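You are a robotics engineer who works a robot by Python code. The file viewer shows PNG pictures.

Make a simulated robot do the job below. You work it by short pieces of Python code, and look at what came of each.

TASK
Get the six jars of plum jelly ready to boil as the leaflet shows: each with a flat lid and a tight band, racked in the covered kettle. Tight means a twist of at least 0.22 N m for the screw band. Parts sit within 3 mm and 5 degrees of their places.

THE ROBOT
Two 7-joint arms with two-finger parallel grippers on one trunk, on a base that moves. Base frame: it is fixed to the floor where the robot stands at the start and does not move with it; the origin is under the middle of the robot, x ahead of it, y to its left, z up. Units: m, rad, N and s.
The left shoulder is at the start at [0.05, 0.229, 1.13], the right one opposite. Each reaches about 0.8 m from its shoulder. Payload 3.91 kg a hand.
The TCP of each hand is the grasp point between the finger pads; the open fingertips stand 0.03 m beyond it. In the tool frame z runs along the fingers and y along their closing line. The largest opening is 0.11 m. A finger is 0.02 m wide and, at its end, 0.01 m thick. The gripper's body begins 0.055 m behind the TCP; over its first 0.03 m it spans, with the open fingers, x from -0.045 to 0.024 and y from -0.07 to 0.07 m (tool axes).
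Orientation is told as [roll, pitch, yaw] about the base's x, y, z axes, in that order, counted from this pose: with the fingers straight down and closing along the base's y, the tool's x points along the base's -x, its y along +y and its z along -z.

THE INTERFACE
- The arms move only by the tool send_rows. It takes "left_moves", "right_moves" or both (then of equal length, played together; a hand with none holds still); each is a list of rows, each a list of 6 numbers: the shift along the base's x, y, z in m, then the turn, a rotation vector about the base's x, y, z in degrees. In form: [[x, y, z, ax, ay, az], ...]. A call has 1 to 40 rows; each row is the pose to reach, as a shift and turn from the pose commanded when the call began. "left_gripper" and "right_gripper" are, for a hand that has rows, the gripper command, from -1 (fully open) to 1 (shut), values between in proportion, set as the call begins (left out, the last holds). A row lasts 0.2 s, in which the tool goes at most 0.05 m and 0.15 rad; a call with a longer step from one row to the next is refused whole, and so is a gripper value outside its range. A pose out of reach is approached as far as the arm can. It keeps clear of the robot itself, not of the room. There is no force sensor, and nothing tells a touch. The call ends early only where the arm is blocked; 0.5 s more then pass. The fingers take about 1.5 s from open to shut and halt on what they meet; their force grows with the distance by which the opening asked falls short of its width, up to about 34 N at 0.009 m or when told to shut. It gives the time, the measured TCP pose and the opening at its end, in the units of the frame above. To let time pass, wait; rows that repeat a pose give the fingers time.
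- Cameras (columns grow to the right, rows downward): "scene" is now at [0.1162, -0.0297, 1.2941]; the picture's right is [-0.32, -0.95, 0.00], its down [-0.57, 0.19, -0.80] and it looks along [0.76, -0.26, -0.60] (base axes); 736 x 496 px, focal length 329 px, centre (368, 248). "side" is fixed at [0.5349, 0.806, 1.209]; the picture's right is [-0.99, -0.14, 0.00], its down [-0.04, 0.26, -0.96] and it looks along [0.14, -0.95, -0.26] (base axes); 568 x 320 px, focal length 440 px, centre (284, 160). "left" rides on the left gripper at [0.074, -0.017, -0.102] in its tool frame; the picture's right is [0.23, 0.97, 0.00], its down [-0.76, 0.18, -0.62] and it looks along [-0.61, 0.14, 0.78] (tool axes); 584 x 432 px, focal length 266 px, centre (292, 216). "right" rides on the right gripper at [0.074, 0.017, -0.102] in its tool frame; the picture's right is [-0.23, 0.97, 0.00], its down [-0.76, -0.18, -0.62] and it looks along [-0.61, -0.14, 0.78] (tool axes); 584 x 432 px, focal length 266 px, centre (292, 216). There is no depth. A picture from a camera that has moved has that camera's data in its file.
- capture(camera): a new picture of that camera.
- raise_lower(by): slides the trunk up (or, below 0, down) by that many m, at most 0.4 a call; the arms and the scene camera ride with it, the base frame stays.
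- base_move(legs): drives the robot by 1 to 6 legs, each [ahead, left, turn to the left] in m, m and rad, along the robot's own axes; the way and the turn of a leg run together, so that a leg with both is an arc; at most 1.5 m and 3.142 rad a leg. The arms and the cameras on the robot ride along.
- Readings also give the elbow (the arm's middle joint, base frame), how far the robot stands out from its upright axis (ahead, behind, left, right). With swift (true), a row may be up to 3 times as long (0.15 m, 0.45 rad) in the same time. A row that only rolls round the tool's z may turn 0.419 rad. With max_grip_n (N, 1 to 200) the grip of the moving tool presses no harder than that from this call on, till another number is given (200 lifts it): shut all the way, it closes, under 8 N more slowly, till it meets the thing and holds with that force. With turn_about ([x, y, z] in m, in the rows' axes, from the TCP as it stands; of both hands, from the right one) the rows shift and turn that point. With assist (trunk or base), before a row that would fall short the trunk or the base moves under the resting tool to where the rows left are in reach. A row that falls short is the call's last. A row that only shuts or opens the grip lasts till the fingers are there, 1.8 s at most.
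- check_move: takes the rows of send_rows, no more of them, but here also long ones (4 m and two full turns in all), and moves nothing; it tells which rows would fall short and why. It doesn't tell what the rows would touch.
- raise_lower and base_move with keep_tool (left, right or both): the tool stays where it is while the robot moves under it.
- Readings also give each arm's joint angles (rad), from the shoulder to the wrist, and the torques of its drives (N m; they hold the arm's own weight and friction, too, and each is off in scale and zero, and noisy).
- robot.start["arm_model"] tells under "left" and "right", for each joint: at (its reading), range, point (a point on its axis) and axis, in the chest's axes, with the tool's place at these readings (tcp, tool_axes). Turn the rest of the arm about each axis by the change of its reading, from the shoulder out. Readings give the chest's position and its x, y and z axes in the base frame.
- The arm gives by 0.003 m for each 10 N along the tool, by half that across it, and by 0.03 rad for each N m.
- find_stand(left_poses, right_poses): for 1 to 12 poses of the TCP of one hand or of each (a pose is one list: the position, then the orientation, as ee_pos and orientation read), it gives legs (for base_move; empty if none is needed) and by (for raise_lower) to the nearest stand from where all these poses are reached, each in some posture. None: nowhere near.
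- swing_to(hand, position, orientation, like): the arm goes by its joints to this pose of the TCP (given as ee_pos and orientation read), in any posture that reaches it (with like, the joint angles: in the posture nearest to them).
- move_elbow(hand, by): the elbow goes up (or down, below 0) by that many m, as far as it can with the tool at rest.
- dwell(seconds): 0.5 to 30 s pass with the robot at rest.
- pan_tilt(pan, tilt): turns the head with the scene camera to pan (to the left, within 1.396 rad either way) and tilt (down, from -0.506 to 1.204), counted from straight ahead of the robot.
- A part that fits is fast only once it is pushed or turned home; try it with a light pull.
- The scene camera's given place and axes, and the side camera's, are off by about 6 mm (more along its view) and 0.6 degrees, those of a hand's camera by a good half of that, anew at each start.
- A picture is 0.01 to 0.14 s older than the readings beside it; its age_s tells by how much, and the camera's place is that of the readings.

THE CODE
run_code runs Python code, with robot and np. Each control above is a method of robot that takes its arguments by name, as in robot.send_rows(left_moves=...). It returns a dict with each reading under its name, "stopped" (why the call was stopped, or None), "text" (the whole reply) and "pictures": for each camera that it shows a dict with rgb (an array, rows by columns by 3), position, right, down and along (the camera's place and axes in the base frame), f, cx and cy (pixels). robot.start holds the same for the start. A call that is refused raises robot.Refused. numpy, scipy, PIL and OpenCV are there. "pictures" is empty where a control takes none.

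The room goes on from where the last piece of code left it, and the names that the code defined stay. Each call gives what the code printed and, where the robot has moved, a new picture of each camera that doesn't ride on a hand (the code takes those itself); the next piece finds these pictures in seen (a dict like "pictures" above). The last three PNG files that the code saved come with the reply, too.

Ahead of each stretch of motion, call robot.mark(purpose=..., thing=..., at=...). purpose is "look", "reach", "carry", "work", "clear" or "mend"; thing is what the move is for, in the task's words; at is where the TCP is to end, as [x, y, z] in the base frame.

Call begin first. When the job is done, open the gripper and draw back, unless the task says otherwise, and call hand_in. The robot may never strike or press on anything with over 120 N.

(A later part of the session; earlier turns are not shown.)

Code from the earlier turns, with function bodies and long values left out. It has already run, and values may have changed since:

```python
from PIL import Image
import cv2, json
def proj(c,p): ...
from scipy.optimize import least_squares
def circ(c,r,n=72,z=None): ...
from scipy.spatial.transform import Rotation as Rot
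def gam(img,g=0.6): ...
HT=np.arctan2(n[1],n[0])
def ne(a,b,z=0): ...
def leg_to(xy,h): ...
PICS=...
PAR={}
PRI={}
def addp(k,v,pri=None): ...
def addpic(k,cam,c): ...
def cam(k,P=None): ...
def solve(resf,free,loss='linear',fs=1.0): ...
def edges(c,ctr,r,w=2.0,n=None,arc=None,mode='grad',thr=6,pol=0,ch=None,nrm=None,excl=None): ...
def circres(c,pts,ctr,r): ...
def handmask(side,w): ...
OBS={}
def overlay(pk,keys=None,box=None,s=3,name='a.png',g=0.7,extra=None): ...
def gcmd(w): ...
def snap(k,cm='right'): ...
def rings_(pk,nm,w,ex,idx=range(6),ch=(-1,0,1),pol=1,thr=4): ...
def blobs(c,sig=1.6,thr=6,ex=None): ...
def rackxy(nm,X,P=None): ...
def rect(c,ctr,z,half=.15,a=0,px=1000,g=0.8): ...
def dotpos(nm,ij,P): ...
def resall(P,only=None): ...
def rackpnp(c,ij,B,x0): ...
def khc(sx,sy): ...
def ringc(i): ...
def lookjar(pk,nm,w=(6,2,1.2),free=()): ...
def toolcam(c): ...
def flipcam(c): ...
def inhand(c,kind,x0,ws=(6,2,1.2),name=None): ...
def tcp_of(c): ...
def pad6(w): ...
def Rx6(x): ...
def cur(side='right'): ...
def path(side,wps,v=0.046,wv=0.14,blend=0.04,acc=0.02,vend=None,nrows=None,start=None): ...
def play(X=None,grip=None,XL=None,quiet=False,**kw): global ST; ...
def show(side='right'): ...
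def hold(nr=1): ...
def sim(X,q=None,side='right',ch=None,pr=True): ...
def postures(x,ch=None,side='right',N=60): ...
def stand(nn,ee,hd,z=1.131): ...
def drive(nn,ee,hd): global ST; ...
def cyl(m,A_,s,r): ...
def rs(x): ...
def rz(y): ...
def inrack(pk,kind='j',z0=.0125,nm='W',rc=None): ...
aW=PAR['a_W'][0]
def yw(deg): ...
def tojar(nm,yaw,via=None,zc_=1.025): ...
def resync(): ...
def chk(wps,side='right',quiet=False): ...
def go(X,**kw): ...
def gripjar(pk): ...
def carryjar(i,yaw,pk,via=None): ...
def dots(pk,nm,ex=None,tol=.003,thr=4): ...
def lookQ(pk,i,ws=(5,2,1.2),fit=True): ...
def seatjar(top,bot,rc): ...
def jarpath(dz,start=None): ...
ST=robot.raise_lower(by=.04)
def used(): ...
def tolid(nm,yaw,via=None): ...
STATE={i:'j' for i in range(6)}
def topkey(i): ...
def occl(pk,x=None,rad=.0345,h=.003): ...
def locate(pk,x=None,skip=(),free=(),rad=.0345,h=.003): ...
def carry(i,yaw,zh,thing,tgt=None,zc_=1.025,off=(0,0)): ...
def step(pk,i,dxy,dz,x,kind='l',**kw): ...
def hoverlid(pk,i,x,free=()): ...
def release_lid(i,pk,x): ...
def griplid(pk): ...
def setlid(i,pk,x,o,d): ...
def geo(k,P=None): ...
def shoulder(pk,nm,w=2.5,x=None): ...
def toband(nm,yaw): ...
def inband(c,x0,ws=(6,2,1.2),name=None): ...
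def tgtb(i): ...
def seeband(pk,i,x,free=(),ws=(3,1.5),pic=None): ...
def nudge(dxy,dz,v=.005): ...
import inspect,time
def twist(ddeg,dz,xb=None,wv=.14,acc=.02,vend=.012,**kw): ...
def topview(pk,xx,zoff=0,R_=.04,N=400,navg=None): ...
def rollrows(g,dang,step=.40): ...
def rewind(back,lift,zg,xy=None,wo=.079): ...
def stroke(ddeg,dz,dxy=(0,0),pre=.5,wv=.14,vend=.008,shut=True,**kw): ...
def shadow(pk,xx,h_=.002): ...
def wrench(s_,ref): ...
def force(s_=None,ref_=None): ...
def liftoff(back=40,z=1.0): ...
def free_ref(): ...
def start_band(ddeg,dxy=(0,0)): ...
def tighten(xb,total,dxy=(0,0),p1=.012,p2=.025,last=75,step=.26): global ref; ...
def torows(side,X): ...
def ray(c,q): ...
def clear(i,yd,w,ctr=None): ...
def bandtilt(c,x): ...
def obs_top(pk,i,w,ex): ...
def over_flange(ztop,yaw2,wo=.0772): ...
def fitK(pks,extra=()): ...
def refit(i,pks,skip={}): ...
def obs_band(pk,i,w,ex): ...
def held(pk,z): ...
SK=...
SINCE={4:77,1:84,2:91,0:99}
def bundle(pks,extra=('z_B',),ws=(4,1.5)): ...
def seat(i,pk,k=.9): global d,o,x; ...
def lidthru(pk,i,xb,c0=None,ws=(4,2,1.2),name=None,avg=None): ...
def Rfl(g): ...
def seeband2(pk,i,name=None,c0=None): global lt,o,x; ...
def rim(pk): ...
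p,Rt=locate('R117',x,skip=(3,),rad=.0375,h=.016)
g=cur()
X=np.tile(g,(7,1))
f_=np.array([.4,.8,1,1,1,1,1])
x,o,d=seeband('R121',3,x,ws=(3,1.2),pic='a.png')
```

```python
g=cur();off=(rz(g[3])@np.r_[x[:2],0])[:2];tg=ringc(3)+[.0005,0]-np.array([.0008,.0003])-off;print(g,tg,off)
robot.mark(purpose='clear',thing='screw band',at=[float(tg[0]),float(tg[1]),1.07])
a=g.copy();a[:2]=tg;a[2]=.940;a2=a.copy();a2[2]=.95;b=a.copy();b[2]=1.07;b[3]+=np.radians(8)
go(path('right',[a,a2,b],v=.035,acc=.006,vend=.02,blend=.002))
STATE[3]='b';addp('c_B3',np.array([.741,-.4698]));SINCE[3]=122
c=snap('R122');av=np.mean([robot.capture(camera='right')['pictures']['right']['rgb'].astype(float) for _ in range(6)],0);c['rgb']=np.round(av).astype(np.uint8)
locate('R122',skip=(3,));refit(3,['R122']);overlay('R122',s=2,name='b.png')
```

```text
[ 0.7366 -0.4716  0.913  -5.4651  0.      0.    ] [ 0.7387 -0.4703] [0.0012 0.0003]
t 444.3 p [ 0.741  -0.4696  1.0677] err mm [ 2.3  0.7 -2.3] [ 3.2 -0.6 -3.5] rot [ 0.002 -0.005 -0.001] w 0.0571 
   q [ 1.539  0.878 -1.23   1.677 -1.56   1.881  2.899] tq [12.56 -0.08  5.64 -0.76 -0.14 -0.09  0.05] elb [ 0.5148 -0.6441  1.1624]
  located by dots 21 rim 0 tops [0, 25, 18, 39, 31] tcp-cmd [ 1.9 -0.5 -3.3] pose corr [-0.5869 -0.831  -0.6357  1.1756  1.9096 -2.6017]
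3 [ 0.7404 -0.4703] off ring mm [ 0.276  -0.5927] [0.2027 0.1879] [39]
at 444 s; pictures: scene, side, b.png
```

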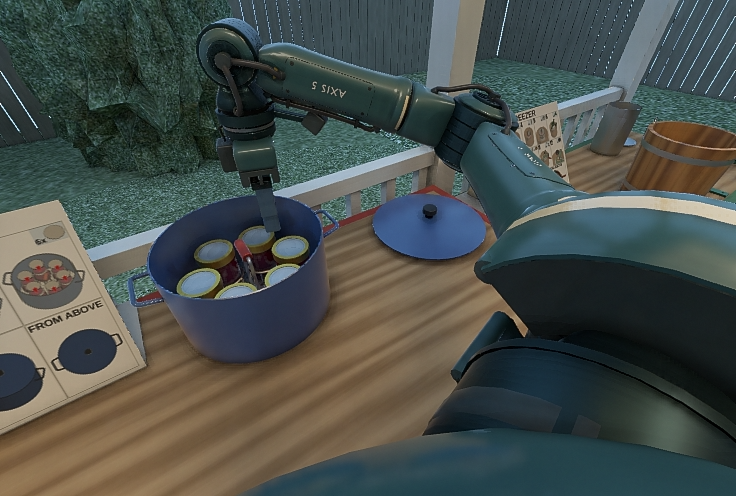

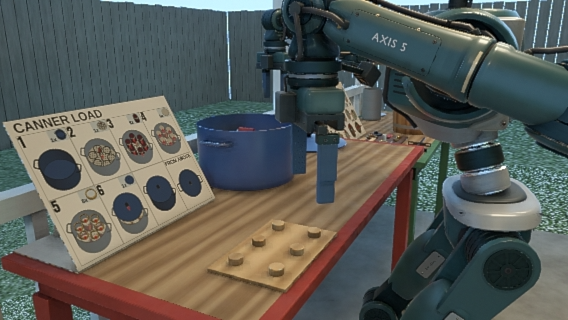

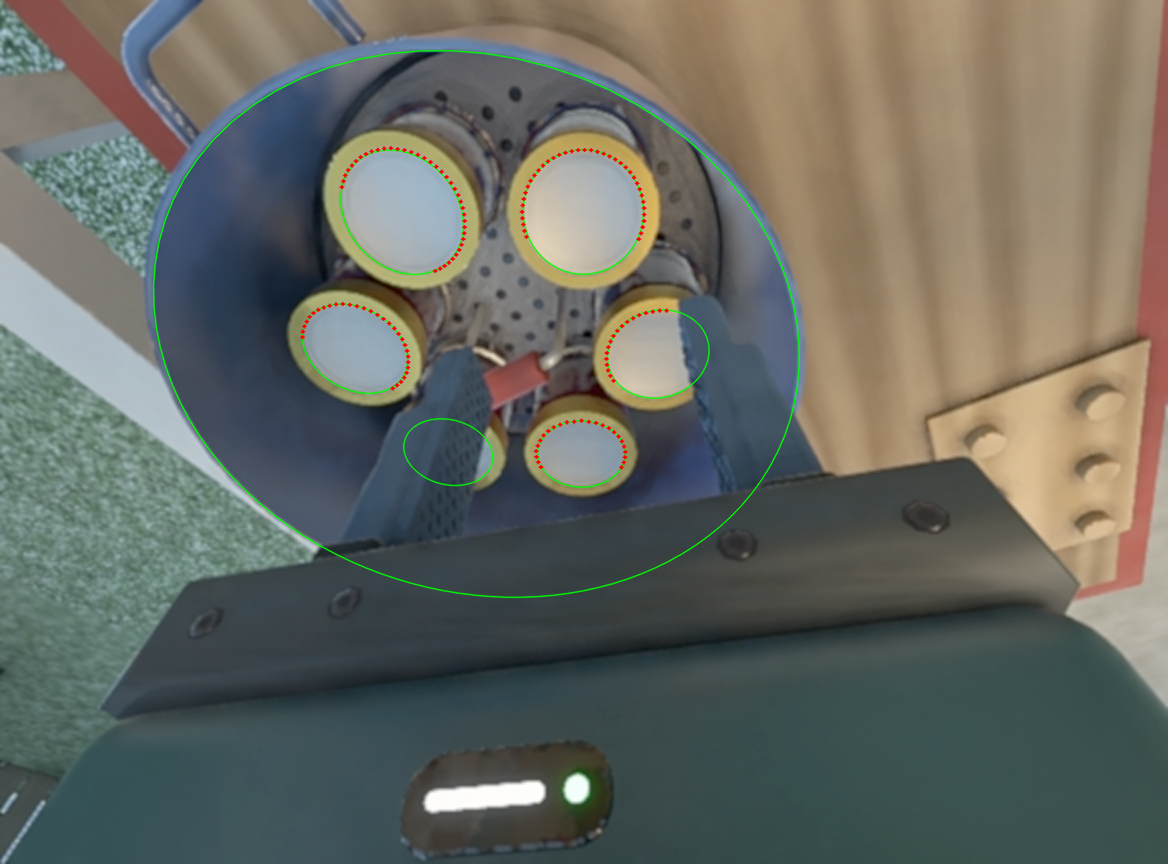

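```python
addp('rimT',[.1437,.9675,.0017],[.002,.002,.001])
def rimd(c,pts,P):
    Rm,zc,rt=P['rimT'];D=np.array(c['along'])+np.outer((pts[:,0]-c['cx'])/c['f'],c['right'])+np.outer((pts[:,1]-c['cy'])/c['f'],c['down'])
    p0=np.array(c['position']);t=(zc-p0[2])/D[:,2];Q=p0[:2]+D[:,:2]*t[:,None]-P['c_K'];r_=np.linalg.norm(Q,axis=1)
    dr=(D[:,:2]*Q).sum(1)/r_;return (r_-Rm)*np.abs(D[:,2])/np.hypot(dr,D[:,2])
RIM={}
def obs_rim(pk,w):
    c=cam(pk);Rm,zc,rt=PAR['rimT'];x_=SK[pk];ex=handmask('right',PICS[pk][1]['w']).astype(np.uint8) if PICS[pk][0]=='right' else np.zeros(c['rgb'].shape[:2],np.uint8)
    ex=cv2.dilate(ex,np.ones((7,7),np.uint8))>0;p0=np.array(c['position']);A=[];S=[]
    for a in np.arange(0,360,6):
        a=np.radians(a);u=np.array([np.cos(a),np.sin(a)]);Q=np.r_[PAR['c_K']+Rm*u,zc];D=Q-p0
        if D@c['along']<.03: continue
        if abs(np.cos(a-PAR['a_K'][0]))<.36: continue
        dr=D[:2]@u;sg=1 if dr>0 else -1
        if abs(dr)<.004: continue
        nn=np.array([-D[2],dr])/np.hypot(dr,D[2])*sg
        pts=edges(c,[*PAR['c_K'],zc+rt*nn[1]],Rm+rt*nn[0],w,n=240,arc=(a,np.radians(3.01)),excl=ex,thr=5)
        A+=list(pts);S+=[sg]*len(pts)
    RIM[pk]=(np.array(A).reshape(-1,2),np.array(S));return len(A)
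def resrim(P,pks):
    out=[]
    for pk in pks:
        pts,sg=RIM[pk]
        if len(pts): out.append((rimd(cam(pk,P),pts,P)-sg*P['rimT'][2])/(.0003*max(1,np.sqrt(len(pts)/8))))
    return np.concatenate(out)
for k in('R111','R122'): SK[k]=(None,)
SK.update({'R114':held(0,-.0138),'R108':held(0,-.0336),'R119':held(0,-.033),'R104':held(0,-.015),'R115':held(0,-.0142),'R89':held(0,-.0337)})
def bundle2(pks,ws=(3,1.5),extra=('z_B','rimT','c_K')):
    for pk in pks: PRI['p_'+pk]=(np.zeros(6),np.array([.0012]*3+[.003]*3))
    for w in ws:
        for pk in pks:
            ex=occl(pk,*SK[pk]);dots(pk,'X',ex);rim(pk);obs_rim(pk,w)
            for i,s0 in SINCE.items():
                if int(pk[1:].rstrip('abcg'))>=s0: obs_band(pk,i,w,ex)
        sd,rr=solve(lambda P:np.r_[resall(P,pks),resrim(P,pks)],['c_B%d'%i for i in SINCE]+list(extra)+['p_'+pk for pk in pks],loss='c')
    print('median res',np.median(np.abs(rr)).round(2),[(k,PAR[k]) for k in extra],'rack-kettle mm',(PAR['c_X']-PAR['c_K'])*1e3,sd['c_K']*1e3)
    print([(pk,len(RIM[pk][0]),round(float(np.median(rimd(cam(pk),RIM[pk][0],PAR)-RIM[pk][1]*PAR['rimT'][2])*1e3),2)) for pk in pks if len(RIM[pk][0])])
    for i in sorted(SINCE):
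        rc=np.array(geo((('X',i),'ring'))[0][:2]);print(i,PAR['c_B%d'%i],'off ring mm',(PAR['c_B%d'%i]-rc)*1e3,round(np.linalg.norm(PAR['c_B%d'%i]-rc)*1e3,2),sd['c_B%d'%i]*1e3)
K_old=PAR['c_K'].copy()
t0=time.time();bundle2(['R89','R91','R99','R108','R111','R114','R122']);print(time.time()-t0)
def showrim(pk,name,s=2):
    c=cam(pk);im=cv2.resize(gam(c['rgb'],.75),None,fx=s,fy=s,interpolation=cv2.INTER_CUBIC);pts,sg=RIM[pk];r_=(rimd(c,pts,PAR)-sg*PAR['rimT'][2])*1e3
    for q,e_ in zip(pts,r_): cv2.circle(im,tuple(int(v) for v in np.round((q*s-.5)*16)),28,(0,255,0) if abs(e_)<.4 else (255,0,0) if e_>0 else (255,255,0),-1,cv2.LINE_AA,4)
    Image.fromarray(im).save(name)
showrim('R122','a.png');showrim('R111','b.png')
```

```text
median res 0.3 [('z_B', array([0.9089])), ('rimT', array([0.1431, 0.9685, 0.0018])), ('c_K', array([ 0.8257, -0.454 ]))] rack-kettle mm [-1.1576  1.4525] [0.1306 0.1343]
[('R89', 13, 0.04), ('R91', 51, 0.13), ('R99', 36, 0.1), ('R108', 9, 0.02), ('R111', 56, -0.23), ('R114', 26, 0.1), ('R122', 117, -0.15)]
0 [ 0.9094 -0.4361] off ring mm [ 0.6271 -0.9035] 1.1 [0.0843 0.084 ]
1 [ 0.8531 -0.3713] off ring mm [ 1.5547 -0.4185] 1.61 [0.0909 0.0751]
2 [ 0.7694 -0.3883] off ring mm [ 2.0666 -0.0156] 2.07 [0.0808 0.0809]
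3 [ 0.7405 -0.4705] off ring mm [ 0.2229 -0.6012] 0.64 [0.1477 0.167 ]
4 [ 0.7977 -0.534 ] off ring mm [0.2357 0.1514] 0.28 [0.0928 0.0826]
5 [ 0.8803 -0.516 ] off ring mm [-1.3259  0.7926] 1.54 [0.1078 0.1021]
54.967551469802856
at 444 s; pictures: a.png, b.png
```

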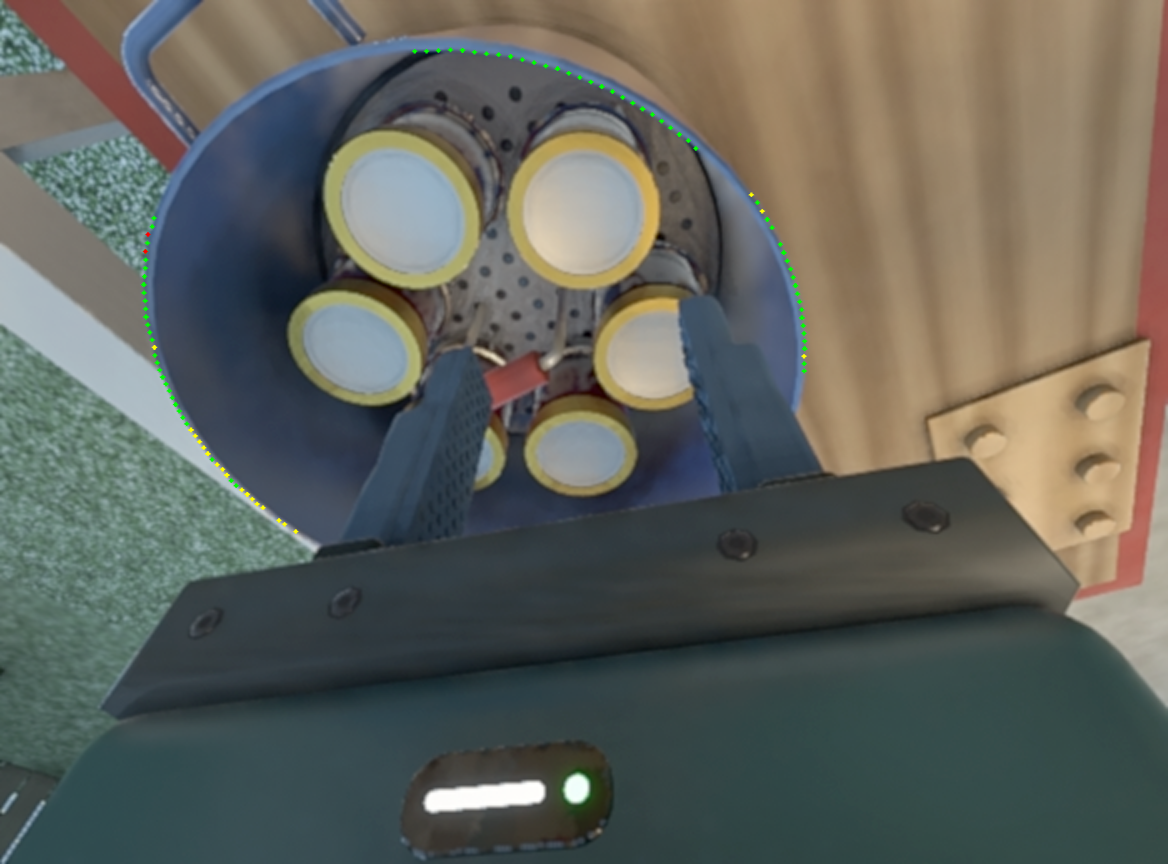

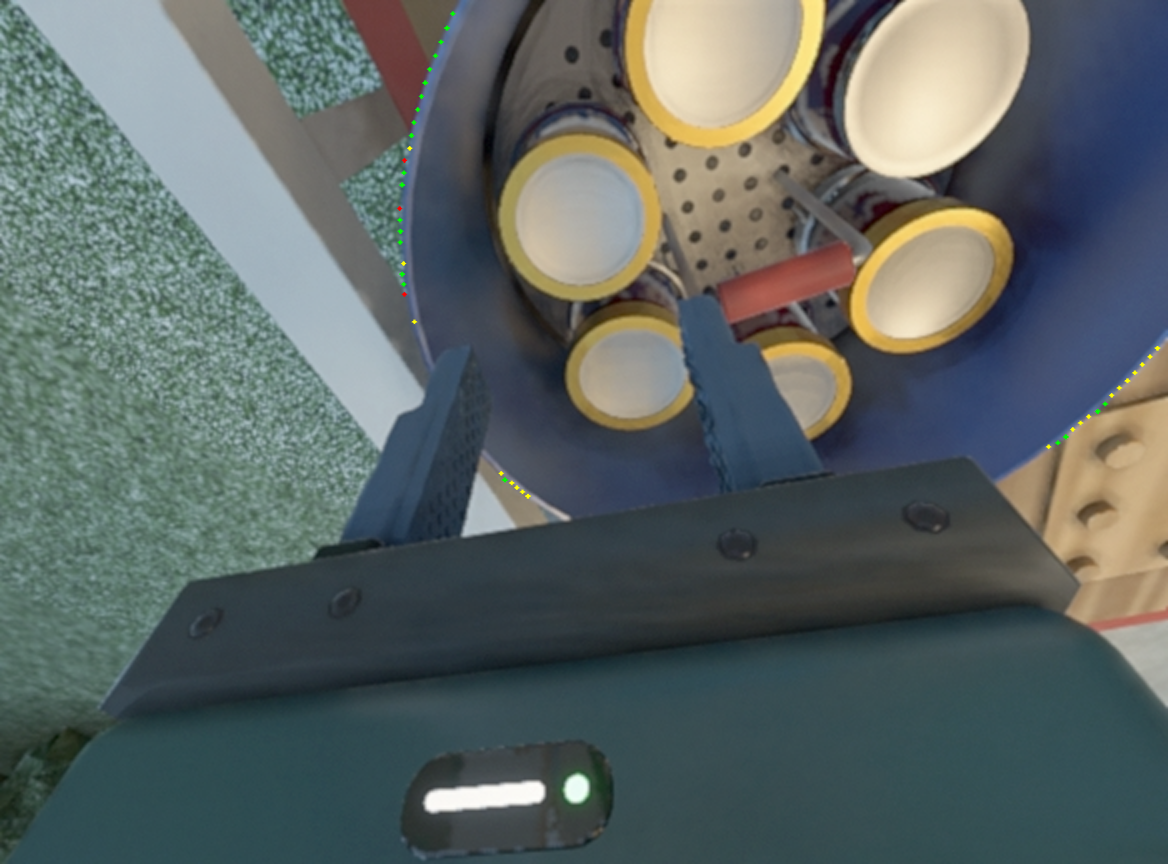

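```python
K1=PAR['c_K'].copy();p1=PAR['p_R122'].copy()
sd,_=solve(lambda P:np.r_[resall(P,['R122']),resrim(P,['R122'])],['c_K','p_R122'],loss='c');print((PAR['c_X']-PAR['c_K'])*1e3,sd['c_K']*1e3,PAR['p_R122']*1e3)
PAR['c_K']=K1;PAR['p_R122']=p1
c=robot.capture(camera='scene')['pictures']['scene'];c['rgb']=np.round(np.mean([robot.capture(camera='scene')['pictures']['scene']['rgb'].astype(float) for _ in range(6)],0)).astype(np.uint8);addpic('S8','scene',c)
Image.fromarray(cv2.resize(gam(c['rgb'],.7)[180:275,360:500],None,fx=9,fy=9,interpolation=cv2.INTER_CUBIC)).save('a.png')
a_=cv2.resize(gam(PICS['D5'][1]['rgb'],.7)[120:160,285:355],None,fx=12,fy=12,interpolation=cv2.INTER_CUBIC)
b_=cv2.resize(gam(PICS['R112'][1]['rgb'],.7)[220:280,245:350],None,fx=8,fy=8,interpolation=cv2.INTER_CUBIC)
Image.fromarray(np.hstack([a_,b_])).save('b.png')
Image.fromarray(np.hstack([gam(PICS[k][1]['rgb'],.75) for k in('R100','R113')])).save('c.png')
```

```text
[-1.1575  1.3852] [0.1816 0.2372] [-1.275  -0.5965  0.0048  2.9839  4.4786 -6.1062]
at 444 s; pictures: a.png, b.png, c.png
```

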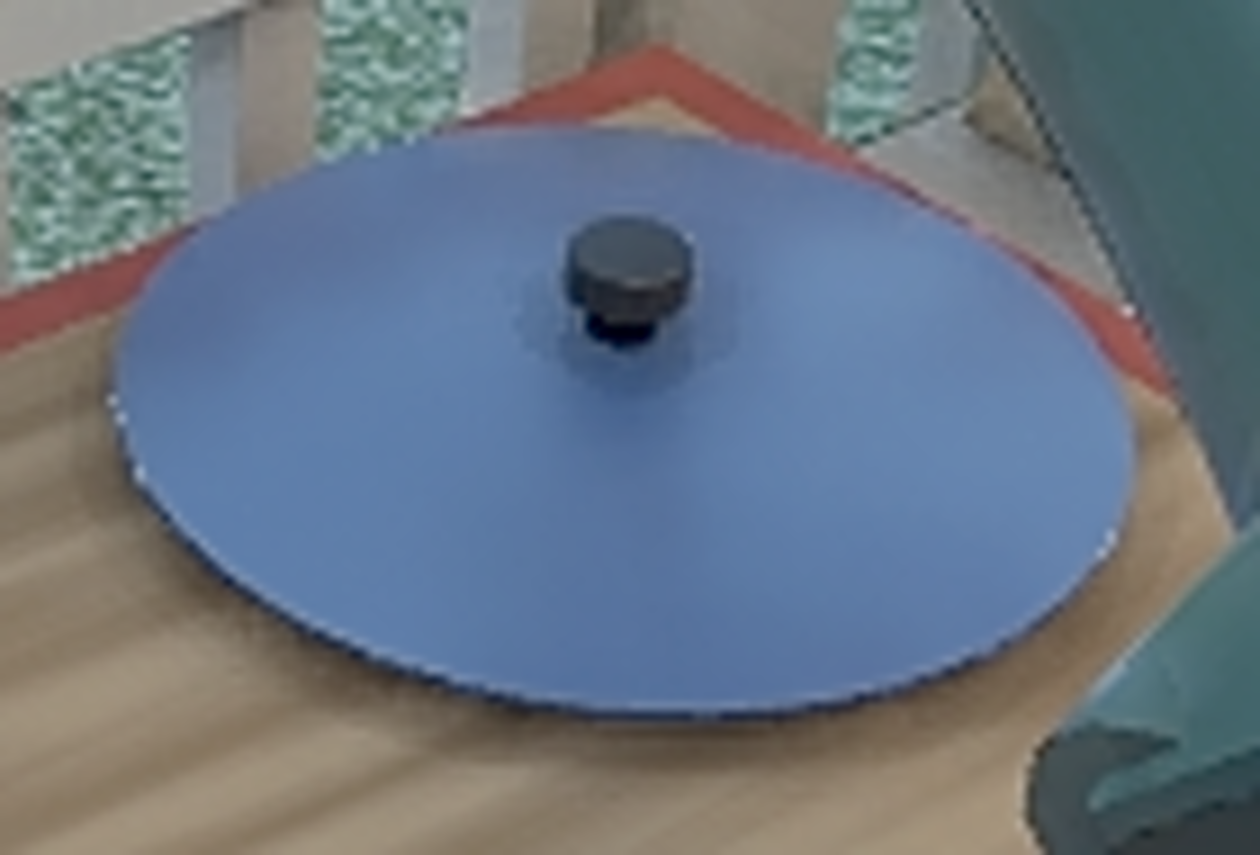

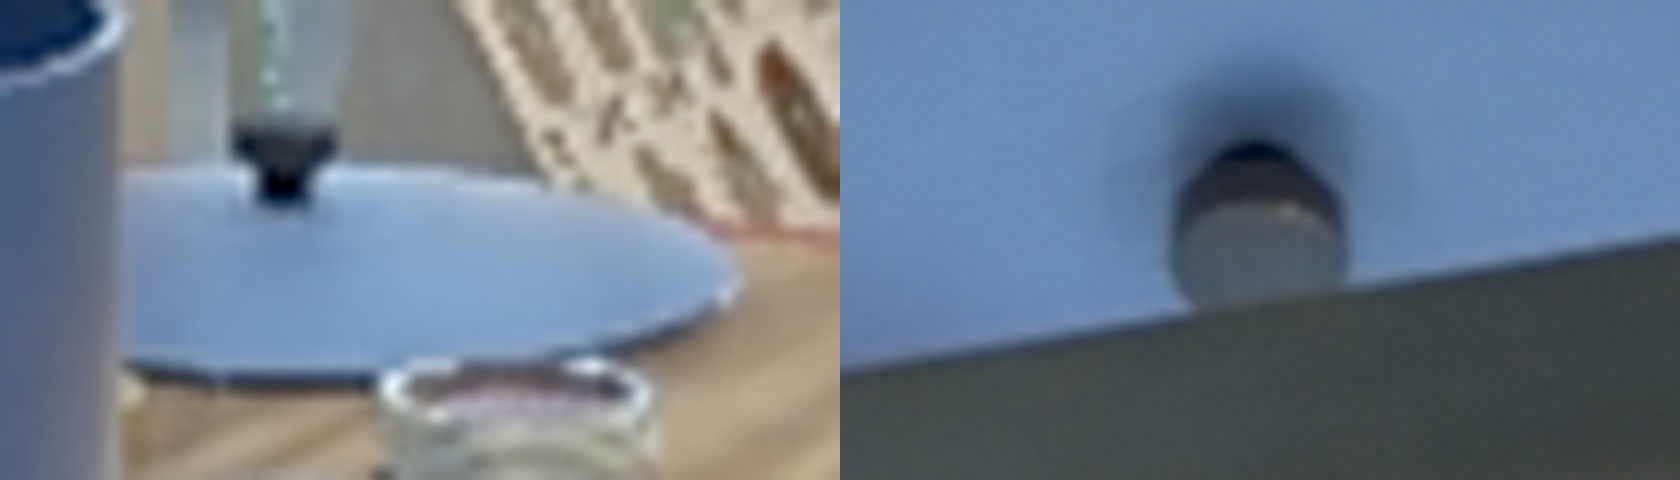

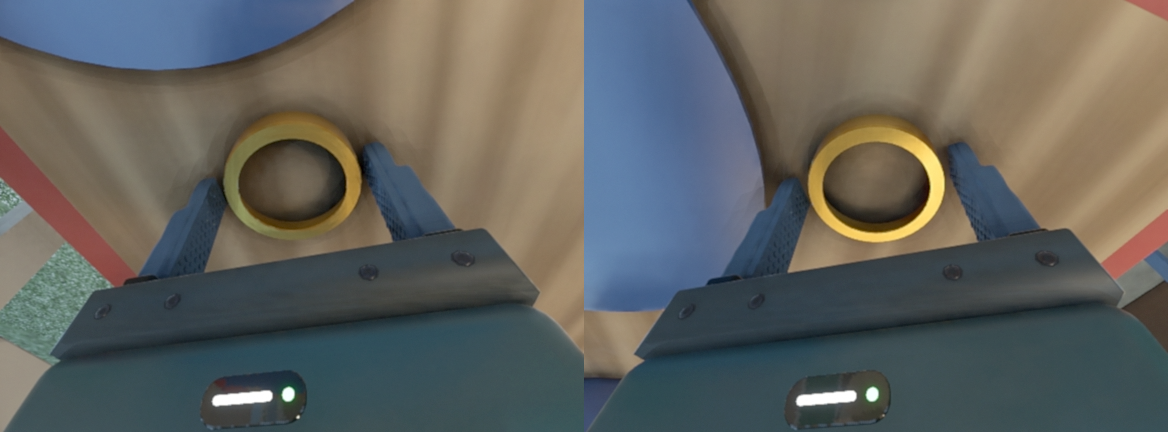

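```python
addp('cov',[.68,-.89,.8115,.146]);CV={}
def obs_cov(pk,w):
    c=cam(pk);v=PAR['cov'];ex=None
    if PICS[pk][0]=='right': ex=cv2.dilate(handmask('right',PICS[pk][1]['w']).astype(np.uint8),np.ones((7,7),np.uint8))>0
    pts=edges(c,v[:3],v[3],w,n=200,pol=-1,ch=(-.6,0,1),excl=ex,thr=4)
    if pk=='D5': pts=pts[(pts[:,0]>298)&((pts[:,1]<148)|(pts[:,0]<314))]
    CV[pk]=pts;return len(pts)
cs=cam('S8');P_=[ray(cs,np.array(q)/9+[360,180]) for q in[(115,370),(560,127),(1135,450),(700,712),(300,622),(1000,648),(950,215),(220,212)]]
Q=np.array([p0+d_*(.8115-p0[2])/d_[2] for p0,d_ in P_]);s=least_squares(lambda v:np.linalg.norm(Q[:,:2]-v[:2],axis=1)-v[2],[.68,-.89,.146]);print(s.x);PAR['cov'][[0,1,3]]=s.x
pk_=['S8','R100','R112','R113','D5']
for w in(7,3,1.5):
    print([obs_cov(pk,w if PICS[pk][0]=='right' else min(w,2)) for pk in pk_])
    sd,rr=solve(lambda P:np.concatenate([circres(cam(pk,P),CV[pk],P['cov'][:3],P['cov'][3])/(.3*max(1,np.sqrt(len(CV[pk])/8))) for pk in pk_ if len(CV[pk])]),['cov']+['p_'+k for k in pk_],loss='c');print(PAR['cov'],sd['cov']*1e3,np.median(np.abs(rr)))
def onaxis(c,q,cxy):
    p0,d_=ray(c,q);t=((cxy-p0[:2])@d_[:2])/(d_[:2]@d_[:2]);P=p0+d_*t;return P,np.cross(np.r_[d_[:2]/np.linalg.norm(d_[:2]),0],P-np.r_[cxy,0])[2]
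for nm,q in(('top',(631,250)),('topL',(567,252)),('topR',(695,252)),('stem base',(621,326)),('stem L',(586,325))): print('S8',nm,onaxis(cam('S8'),np.array(q)/9+[360,180],PAR['cov'][:2]))
for nm,q in(('top',(286,130)),('L',(236,145)),('R',(336,145)),('under',(286,163)),('base',(284,203)),('sL',(256,190))): print('D5',nm,onaxis(cam('D5'),np.array(q)/12+[285,120],PAR['cov'][:2]))
for nm,q in(('top',(420,262)),('L',(335,258)),('R',(508,262))): print('R112',nm,onaxis(cam('R112'),np.array(q)/8+[245,220],PAR['cov'][:2]))
overlay(cam('S8'),box=(360,180,500,275),s=8,name='a.png',extra=[circ(PAR['cov'][:3],PAR['cov'][3],120)])
overlay(cam('R113'),s=2,name='b.png',extra=[circ(PAR['cov'][:3],PAR['cov'][3],120)[40:90]])
```

```text
[ 0.6765 -0.8953  0.1485]
[200, 29, 27, 17, 93]
[ 0.6782 -0.8973  0.8098  0.1489] [0.536  0.5572 0.4621 0.3566] 0.10829407726115901
[200, 29, 27, 16, 93]
[ 0.6782 -0.8973  0.8098  0.1489] [0.5376 0.5557 0.4594 0.3561] 0.10973923875196413
[197, 29, 27, 18, 94]
[ 0.6781 -0.8972  0.8098  0.1489] [0.5378 0.5523 0.4593 0.354 ] 0.11256031314220566
S8 top (array([ 0.6783, -0.8972,  0.856 ]), np.float64(0.00014442496609448608))
S8 topL (array([ 0.6945, -0.8892,  0.8533]), np.float64(0.018183164991425933))
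S8 topR (array([ 0.6618, -0.9043,  0.8578]), np.float64(-0.017850672836460076))
S8 stem base (array([ 0.6783, -0.8972,  0.8296]), np.float64(0.00018514051058758353))
S8 stem L (array([ 0.6874, -0.8928,  0.8287]), np.float64(0.010294495927067972))
D5 top (array([ 0.6773, -0.8973,  0.8536]), np.float64(-0.0008739217081314165))
D5 L (array([ 0.6936, -0.8958,  0.8484]), np.float64(0.015564413072631669))
D5 R (array([ 0.6608, -0.8986,  0.8487]), np.float64(-0.01740503553964362))
D5 under (array([ 0.6772, -0.8973,  0.8425]), np.float64(-0.0009960139167159146))
D5 base (array([ 0.6777, -0.8973,  0.8289]), np.float64(-0.00048315588041531837))
D5 sL (array([ 0.6869, -0.8965,  0.8333]), np.float64(0.00882114273471744))
R112 top (array([ 0.6781, -0.8972,  0.8545]), np.float64(5.539857330371815e-05))
R112 L (array([ 0.679 , -0.9143,  0.8539]), np.float64(-0.01703649698652812))
R112 R (array([ 0.6753, -0.8798,  0.8558]), np.float64(0.017677400451279666))
at 444 s; pictures: a.png, b.png
```

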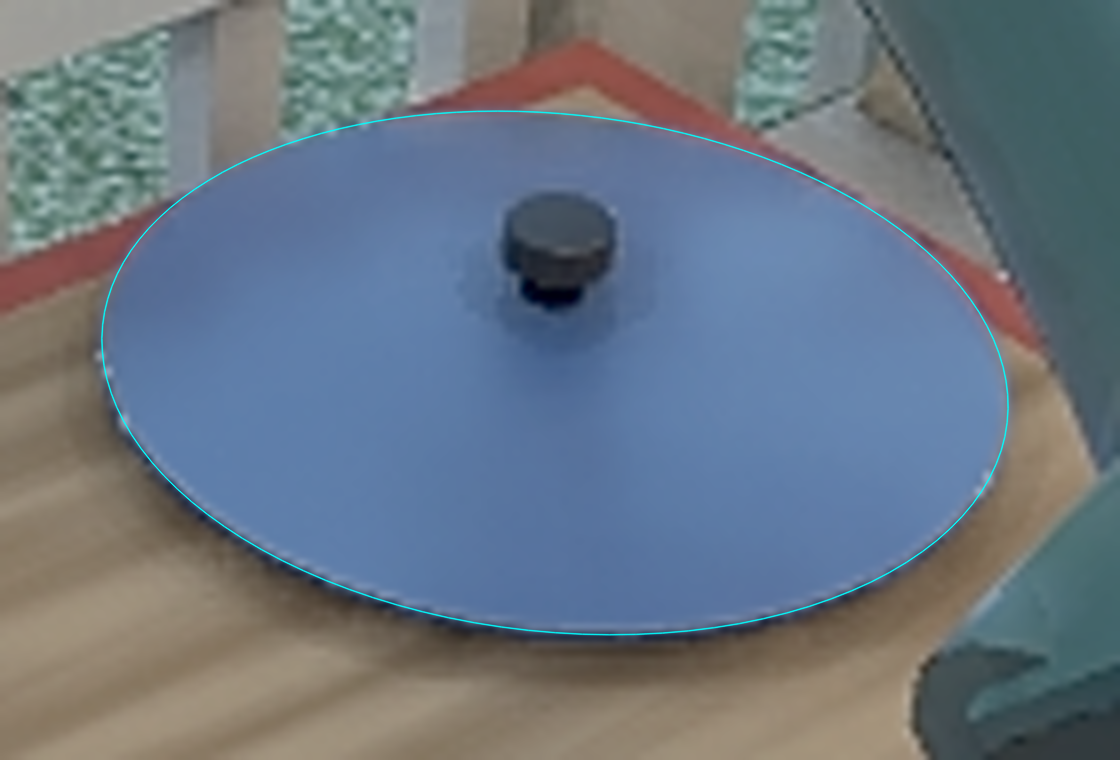

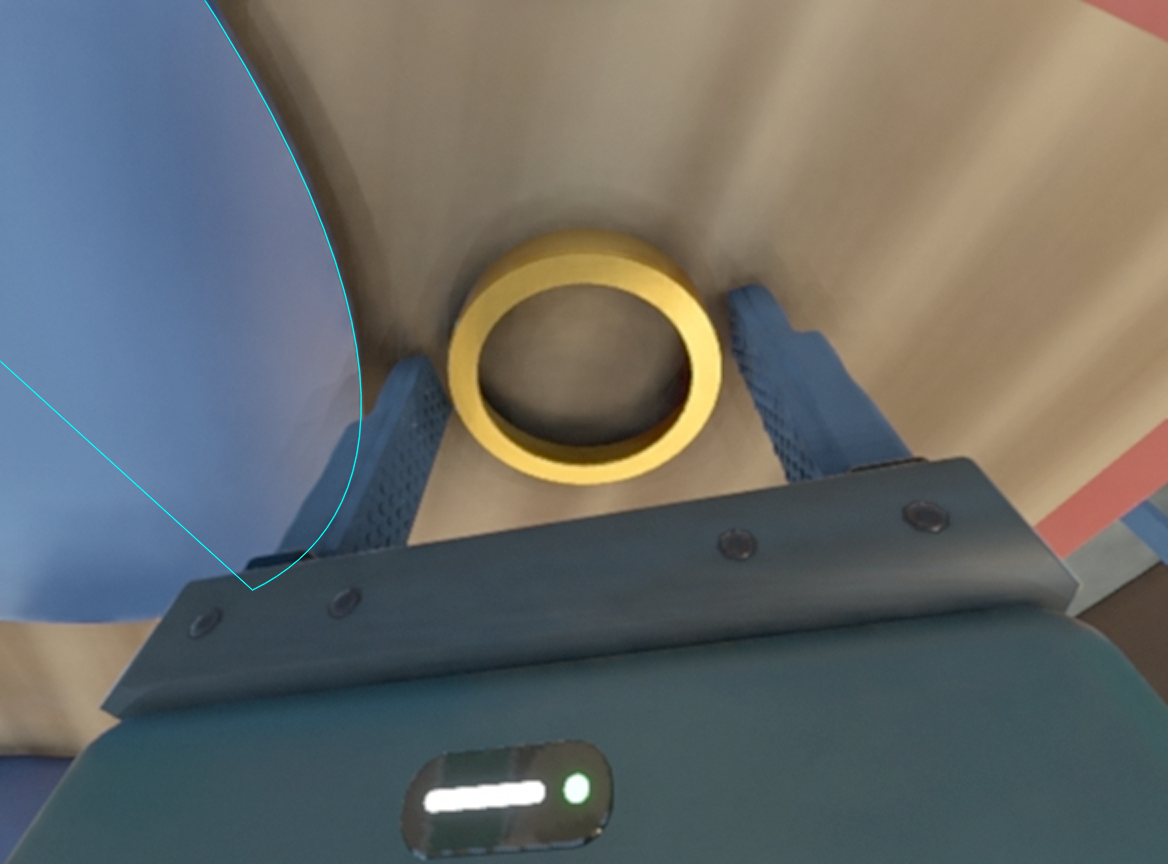

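```python
kn=PAR['cov'][:2].copy();yk=yw(-255);g=cur();print(np.degrees(g[3]-aW))
robot.mark(purpose='reach',thing='kettle cover',at=[float(kn[0]),float(kn[1]),.8625])
X=path('right',[[*kn,.93,yk],[*kn,.8625,yk]],v=.044,blend=.035,acc=.014,vend=.005);print(len(X));q_=sim(X)
sim(path('right',[[*kn,1.05,yk],[*PAR['c_K'],1.05,yk],[*PAR['c_K'],1.025,yk]],start=X[-1]),q=q_)
go(X)
c=snap('R123');Image.fromarray(cv2.resize(gam(c['rgb'],.75),None,fx=2,fy=2,interpolation=cv2.INTER_CUBIC)).save('a.png')
def inknob(c,x0,r_=.0172,ws=(6,3,1.5),name=None):
    t=flipcam(c);ex=handmask('right',c['w']);v=np.r_[x0,r_]
    for w in ws:
        pts=edges(t,v[:3],v[3],w,excl=ex,thr=2.5,arc=(0,1.9))
        s=least_squares(lambda u:circres(t,pts,[u[0],u[1],x0[2]],u[2]),v[[0,1,3]],loss='cauchy',f_scale=.4,x_scale=.001);v[[0,1,3]]=s.x
    if name:
        im=cv2.resize(gam(c['rgb'],.6)[110:260,210:370],None,fx=6,fy=6,interpolation=cv2.INTER_CUBIC)
        cv2.polylines(im,[np.round(((proj(t,circ(v[:3],v[3],90))-[210,110])*6-.5)*16).astype(np.int32)],True,(0,255,0),1,cv2.LINE_AA,4)
        for q in pts: cv2.circle(im,tuple(int(a) for a in np.round(((q-[210,110])*6-.5)*16)),24,(255,0,0),-1,cv2.LINE_AA,4)
        Image.fromarray(im).save(name)
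    return v,len(pts),round(float(np.median(np.abs(s.fun))),2)
print(inknob(c,np.array([0,0,.8548-ST['right_ee_pos'][2]]),name='b.png'))
```

```text
-286.6893922058181
18
q [ 1.2794  0.9075 -1.3645  0.1311 -1.5698  1.373   0.7529] err 0.0088 min elbow z 1.108 elb [ 0.4979 -0.6475  1.1075]
q [ 1.4462  0.6193 -1.1806  1.2866 -1.7633  1.844   2.1686] err 0.0074 min elbow z 1.113 elb [ 0.5666 -0.5857  1.1377]
right hand would fall short: row 14, 15, 16, 17, 18 (row 14: the arm is stretched; short by 0.016 m and 0.0 rad; no clear posture reaches the last pose from here; it does with the base 0.1 m ahead and 0.0 to the left; it does with the tool turned by [-0.384, -0.349, 0.0] rad about the base axes; with assist the robot looks for a place from which the rows are in reach)
Traceback (most recent call last):
  File "code154", line 5, in <module>
    go(X)
    ~~^^^
  File "code55", line 12, in go
    assert chk(X,quiet=True),'not in reach'
           ~~~^^^^^^^^^^^^^^
AssertionError: not in reach
at 444 s; pictures: scene, side
```

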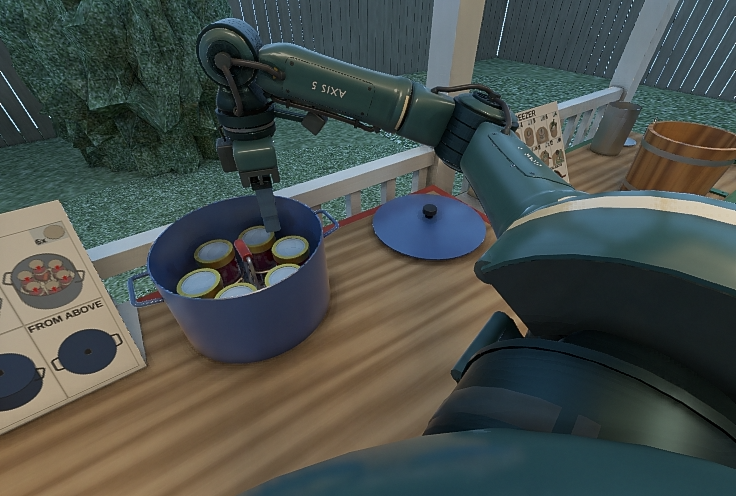

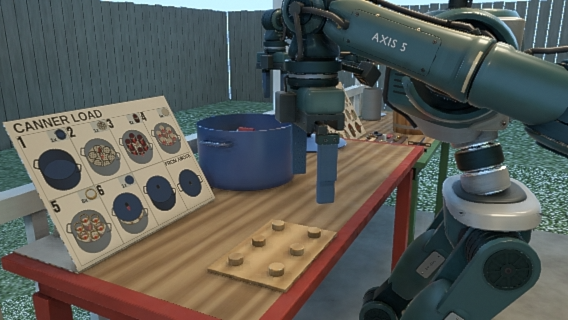

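```python
print(leg_to(ne(.33,-.18),HT+np.radians(14)))
drive(.33,-.18,14)
c=robot.capture(camera='scene')['pictures']['scene'];c['rgb']=np.round(np.mean([robot.capture(camera='scene')['pictures']['scene']['rgb'].astype(float) for _ in range(6)],0)).astype(np.uint8);addpic('S9','scene',c)
X=path('right',[[*kn,.93,yk],[*kn,.8625,yk]],v=.044,blend=.035,acc=.014,vend=.005);print(len(X));q_=sim(X)
sim(path('right',[[*kn,1.05,yk],[*PAR['c_K'],1.05,yk],[*PAR['c_K'],1.025,yk]],start=X[-1]),q=q_)
chk([X[5],X[10],X[-1],[*kn,1.05,yk],[*PAR['c_K'],1.05,yk],[*PAR['c_K'],1.02,yk]])
```

```text
[-0.024419730501243762, -0.1129202268052333, 0.002723288766464313]
None [0.2538, -0.278, -0.082] n,e 0.329 -0.182 1.1622
t 446.2 p [ 0.7088 -0.5795  1.0673] err mm [ 3.4 -0.7 -2. ] [ 3.2 -0.6 -3.5] rot [ 0.002 -0.004  0.001] w 0.0571 
   q [ 1.539  0.878 -1.23   1.677 -1.56   1.881  2.899] tq [13.19  0.1   5.75 -0.52 -0.06 -0.07  0.07] elb [ 0.4803 -0.7498  1.1612]
16
q [ 1.1835  1.1362 -1.3367  0.9348 -1.6293  1.3799  1.336 ] err 0.0 min elbow z 1.111 elb [ 0.4022 -0.7927  1.1105]
q [ 1.5425  0.3283 -1.3199  1.0682 -1.7127  1.769   2.2732] err 0.0 min elbow z 1.114 elb [ 0.5778 -0.6147  1.1587]
every row is in reach
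at 446 s; pictures: scene, side
```

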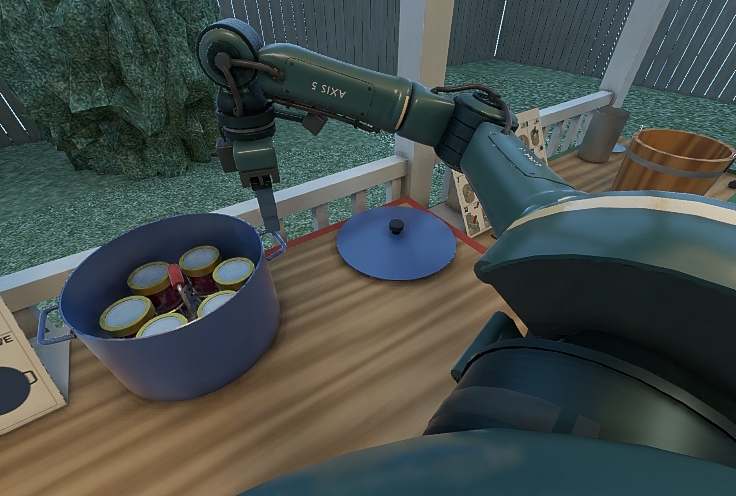

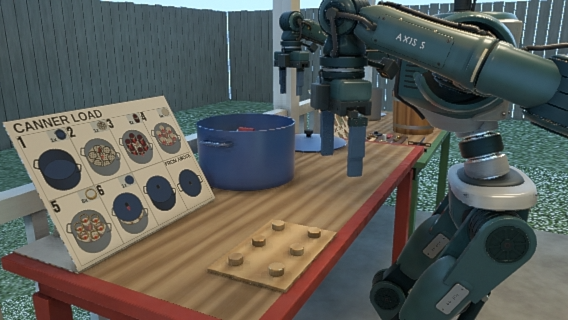

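```python
def avgpic(cm,k,N=6):
    c=robot.capture(camera=cm)['pictures'][cm];c['rgb']=np.round(np.mean([robot.capture(camera=cm)['pictures'][cm]['rgb'].astype(float) for _ in range(N)],0)).astype(np.uint8);addpic(k,cm,c);return c
avgpic('side','D9')
go(X)
c=snap('R123');Image.fromarray(cv2.resize(gam(c['rgb'],.75),None,fx=2,fy=2,interpolation=cv2.INTER_CUBIC)).save('a.png')
def inknob(c,x0,r_=.0172,ws=(6,3,1.5),name=None):
    t=flipcam(c);ex=handmask('right',c['w']);v=np.r_[x0,r_]
    for w in ws:
        pts=edges(t,v[:3],v[3],w,n=60,excl=ex,thr=2.5,arc=(0,1.9))
        s=least_squares(lambda u:circres(t,pts,[u[0],u[1],x0[2]],u[2]),v[[0,1,3]],loss='cauchy',f_scale=.4,x_scale=.001);v[[0,1,3]]=s.x
    if name:
        im=cv2.resize(gam(c['rgb'],.6)[110:260,210:370],None,fx=6,fy=6,interpolation=cv2.INTER_CUBIC)
        cv2.polylines(im,[np.round(((proj(t,circ(v[:3],v[3],90))-[210,110])*6-.5)*16).astype(np.int32)],True,(0,255,0),1,cv2.LINE_AA,4)
        for q in pts: cv2.circle(im,tuple(int(a) for a in np.round(((q-[210,110])*6-.5)*16)),24,(255,0,0),-1,cv2.LINE_AA,4)
        Image.fromarray(im).save(name)
    return v,len(pts),round(float(np.median(np.abs(s.fun))),2)
print(inknob(c,np.array([0,0,.8548-ST['right_ee_pos'][2]]),name='b.png'))
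```

```text
t 450.2 p [ 0.6789 -0.8985  0.8604] err mm [ 0.8 -1.3 -2.1] [ 1.8 -1.  -3.5] rot [ 0.002 -0.    -0.001] w 0.0571 
   q [ 1.183  1.122 -1.342  0.909 -1.625  1.374  1.325] tq [11.74  4.96  4.6  -0.08 -0.04 -0.03  0.08] elb [ 0.4062 -0.7893  1.1107]
(array([ 0.0014,  0.0016, -0.0056,  0.0186]), 36, 0.17)
at 450 s; pictures: scene, side, a.png, b.png
```

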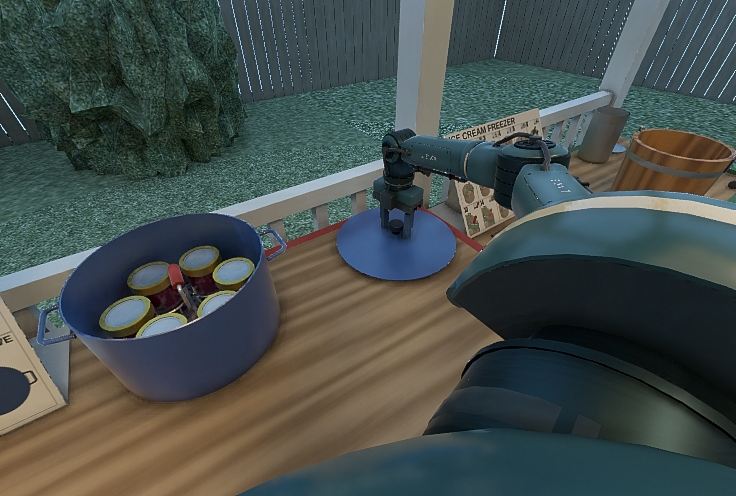

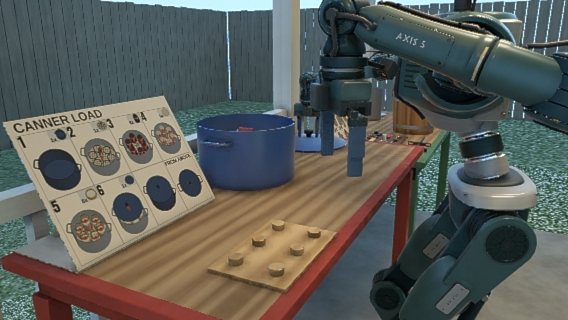

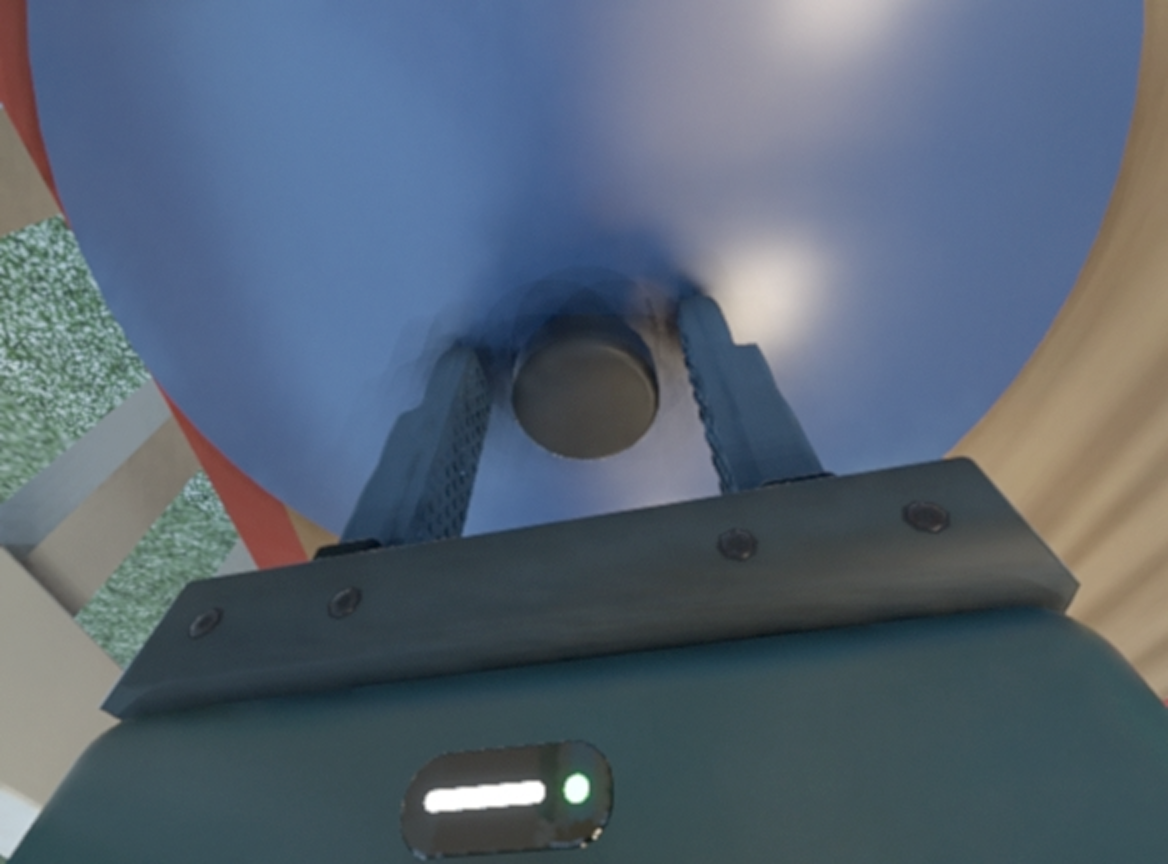

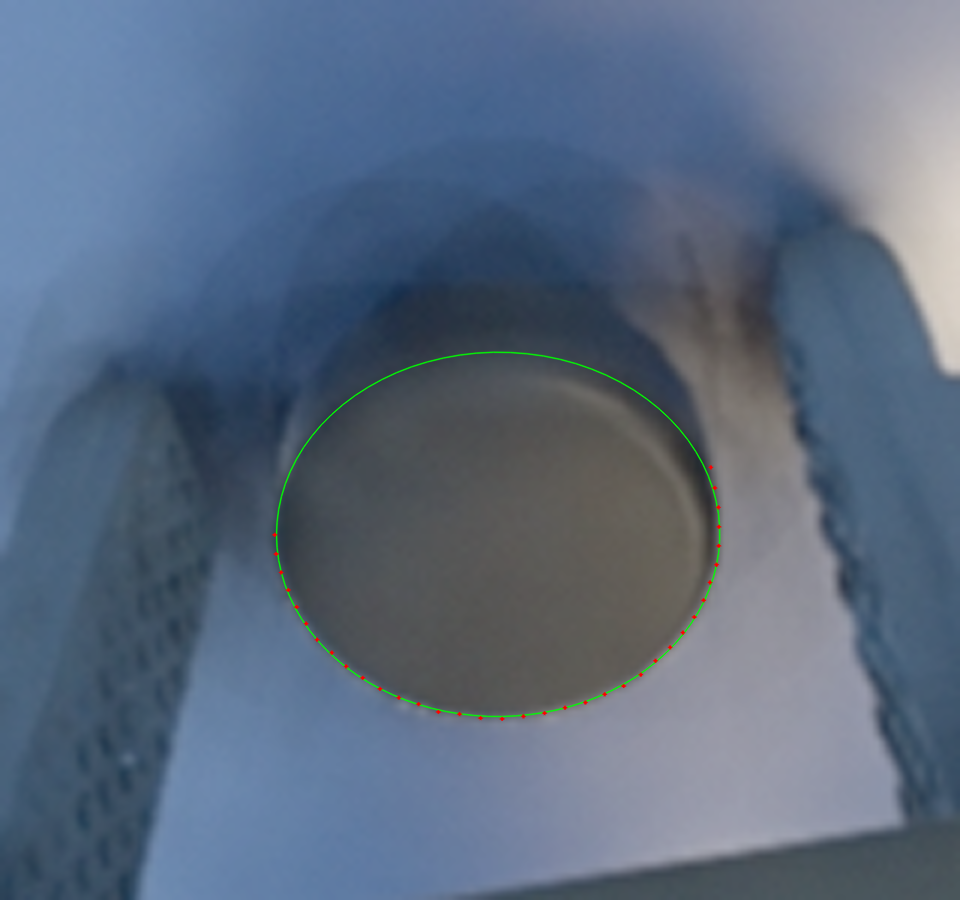

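```python
def incover(c,v0,ws=(6,3,1.5),tilt=False,name=None,R_=.1489):
    t=flipcam(c);ex=cv2.dilate(handmask('right',c['w']).astype(np.uint8),np.ones((7,7),np.uint8))>0;v=np.r_[v0,0,0][:5];O=np.zeros(3)
    def tc(v):
        M=Rot.from_rotvec([v[3],v[4],0]).as_matrix().T;t2=dict(t)
        for k in('right','down','along'): t2[k]=M@t[k]
        t2['position']=M@(t['position']-v[:3]);return t2
    for w in ws:
        pts=edges(tc(v),O,R_,w,n=400,pol=0,ch=None,excl=ex,thr=4,arc=(0,2.3))
        k=5 if tilt else 3
        s=least_squares(lambda u:circres(tc(np.r_[u,v[k:]]),pts,O,R_),v[:k],loss='cauchy',f_scale=.4,x_scale=([.001]*3+[.01]*2)[:k]);v[:k]=s.x
    if name:
        im=cv2.resize(gam(c['rgb'],.75),None,fx=2,fy=2,interpolation=cv2.INTER_CUBIC)
        for q,e_ in zip(pts,s.fun): cv2.circle(im,tuple(int(a) for a in np.round((q*2-.5)*16)),24,(0,255,0) if abs(e_)<.5 else (255,0,0),-1,cv2.LINE_AA,4)
        Image.fromarray(im).save(name)
    return v,len(pts),round(float(np.median(np.abs(s.fun))),2)
v,npt,er=incover(c,[.002,.0016,-.0506]);print(v,npt,er)
g=cur();g[:2]+=(rz(g[3])@np.r_[.5*(v[0]+.002)*.85,v[1]*.85,0])[:2]
go(np.vstack([(g+cur())/2,g,g,g,g]),grip=1,max_grip_n=200)
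c=snap('R124');v,npt,er=incover(c,v[:3]*[0,0,1],name='a.png');print(v,npt,er);print(inknob(c,np.array([0,0,v[2]+.045])))
```

```text
[ 0.001   0.0014 -0.05    0.      0.    ] 126 0.17
t 451.8 p [ 0.6796 -0.8968  0.8605] err mm [ 2.6 -0.9 -2. ] [ 3.  -0.4 -3.3] rot [ 0.009 -0.005 -0.001] w 0.037 
   q [ 1.18   1.127 -1.339  0.92  -1.62   1.372  1.328] tq [11.37  3.89  4.6   0.04  0.23  0.02  0.06] elb [ 0.4041 -0.7904  1.1122]
[-0.0002  0.0004 -0.0503  0.      0.    ] 127 0.15
(array([ 0.001 , -0.0001, -0.0053,  0.0182]), 21, 0.04)
at 452 s; pictures: scene, side, a.png
```

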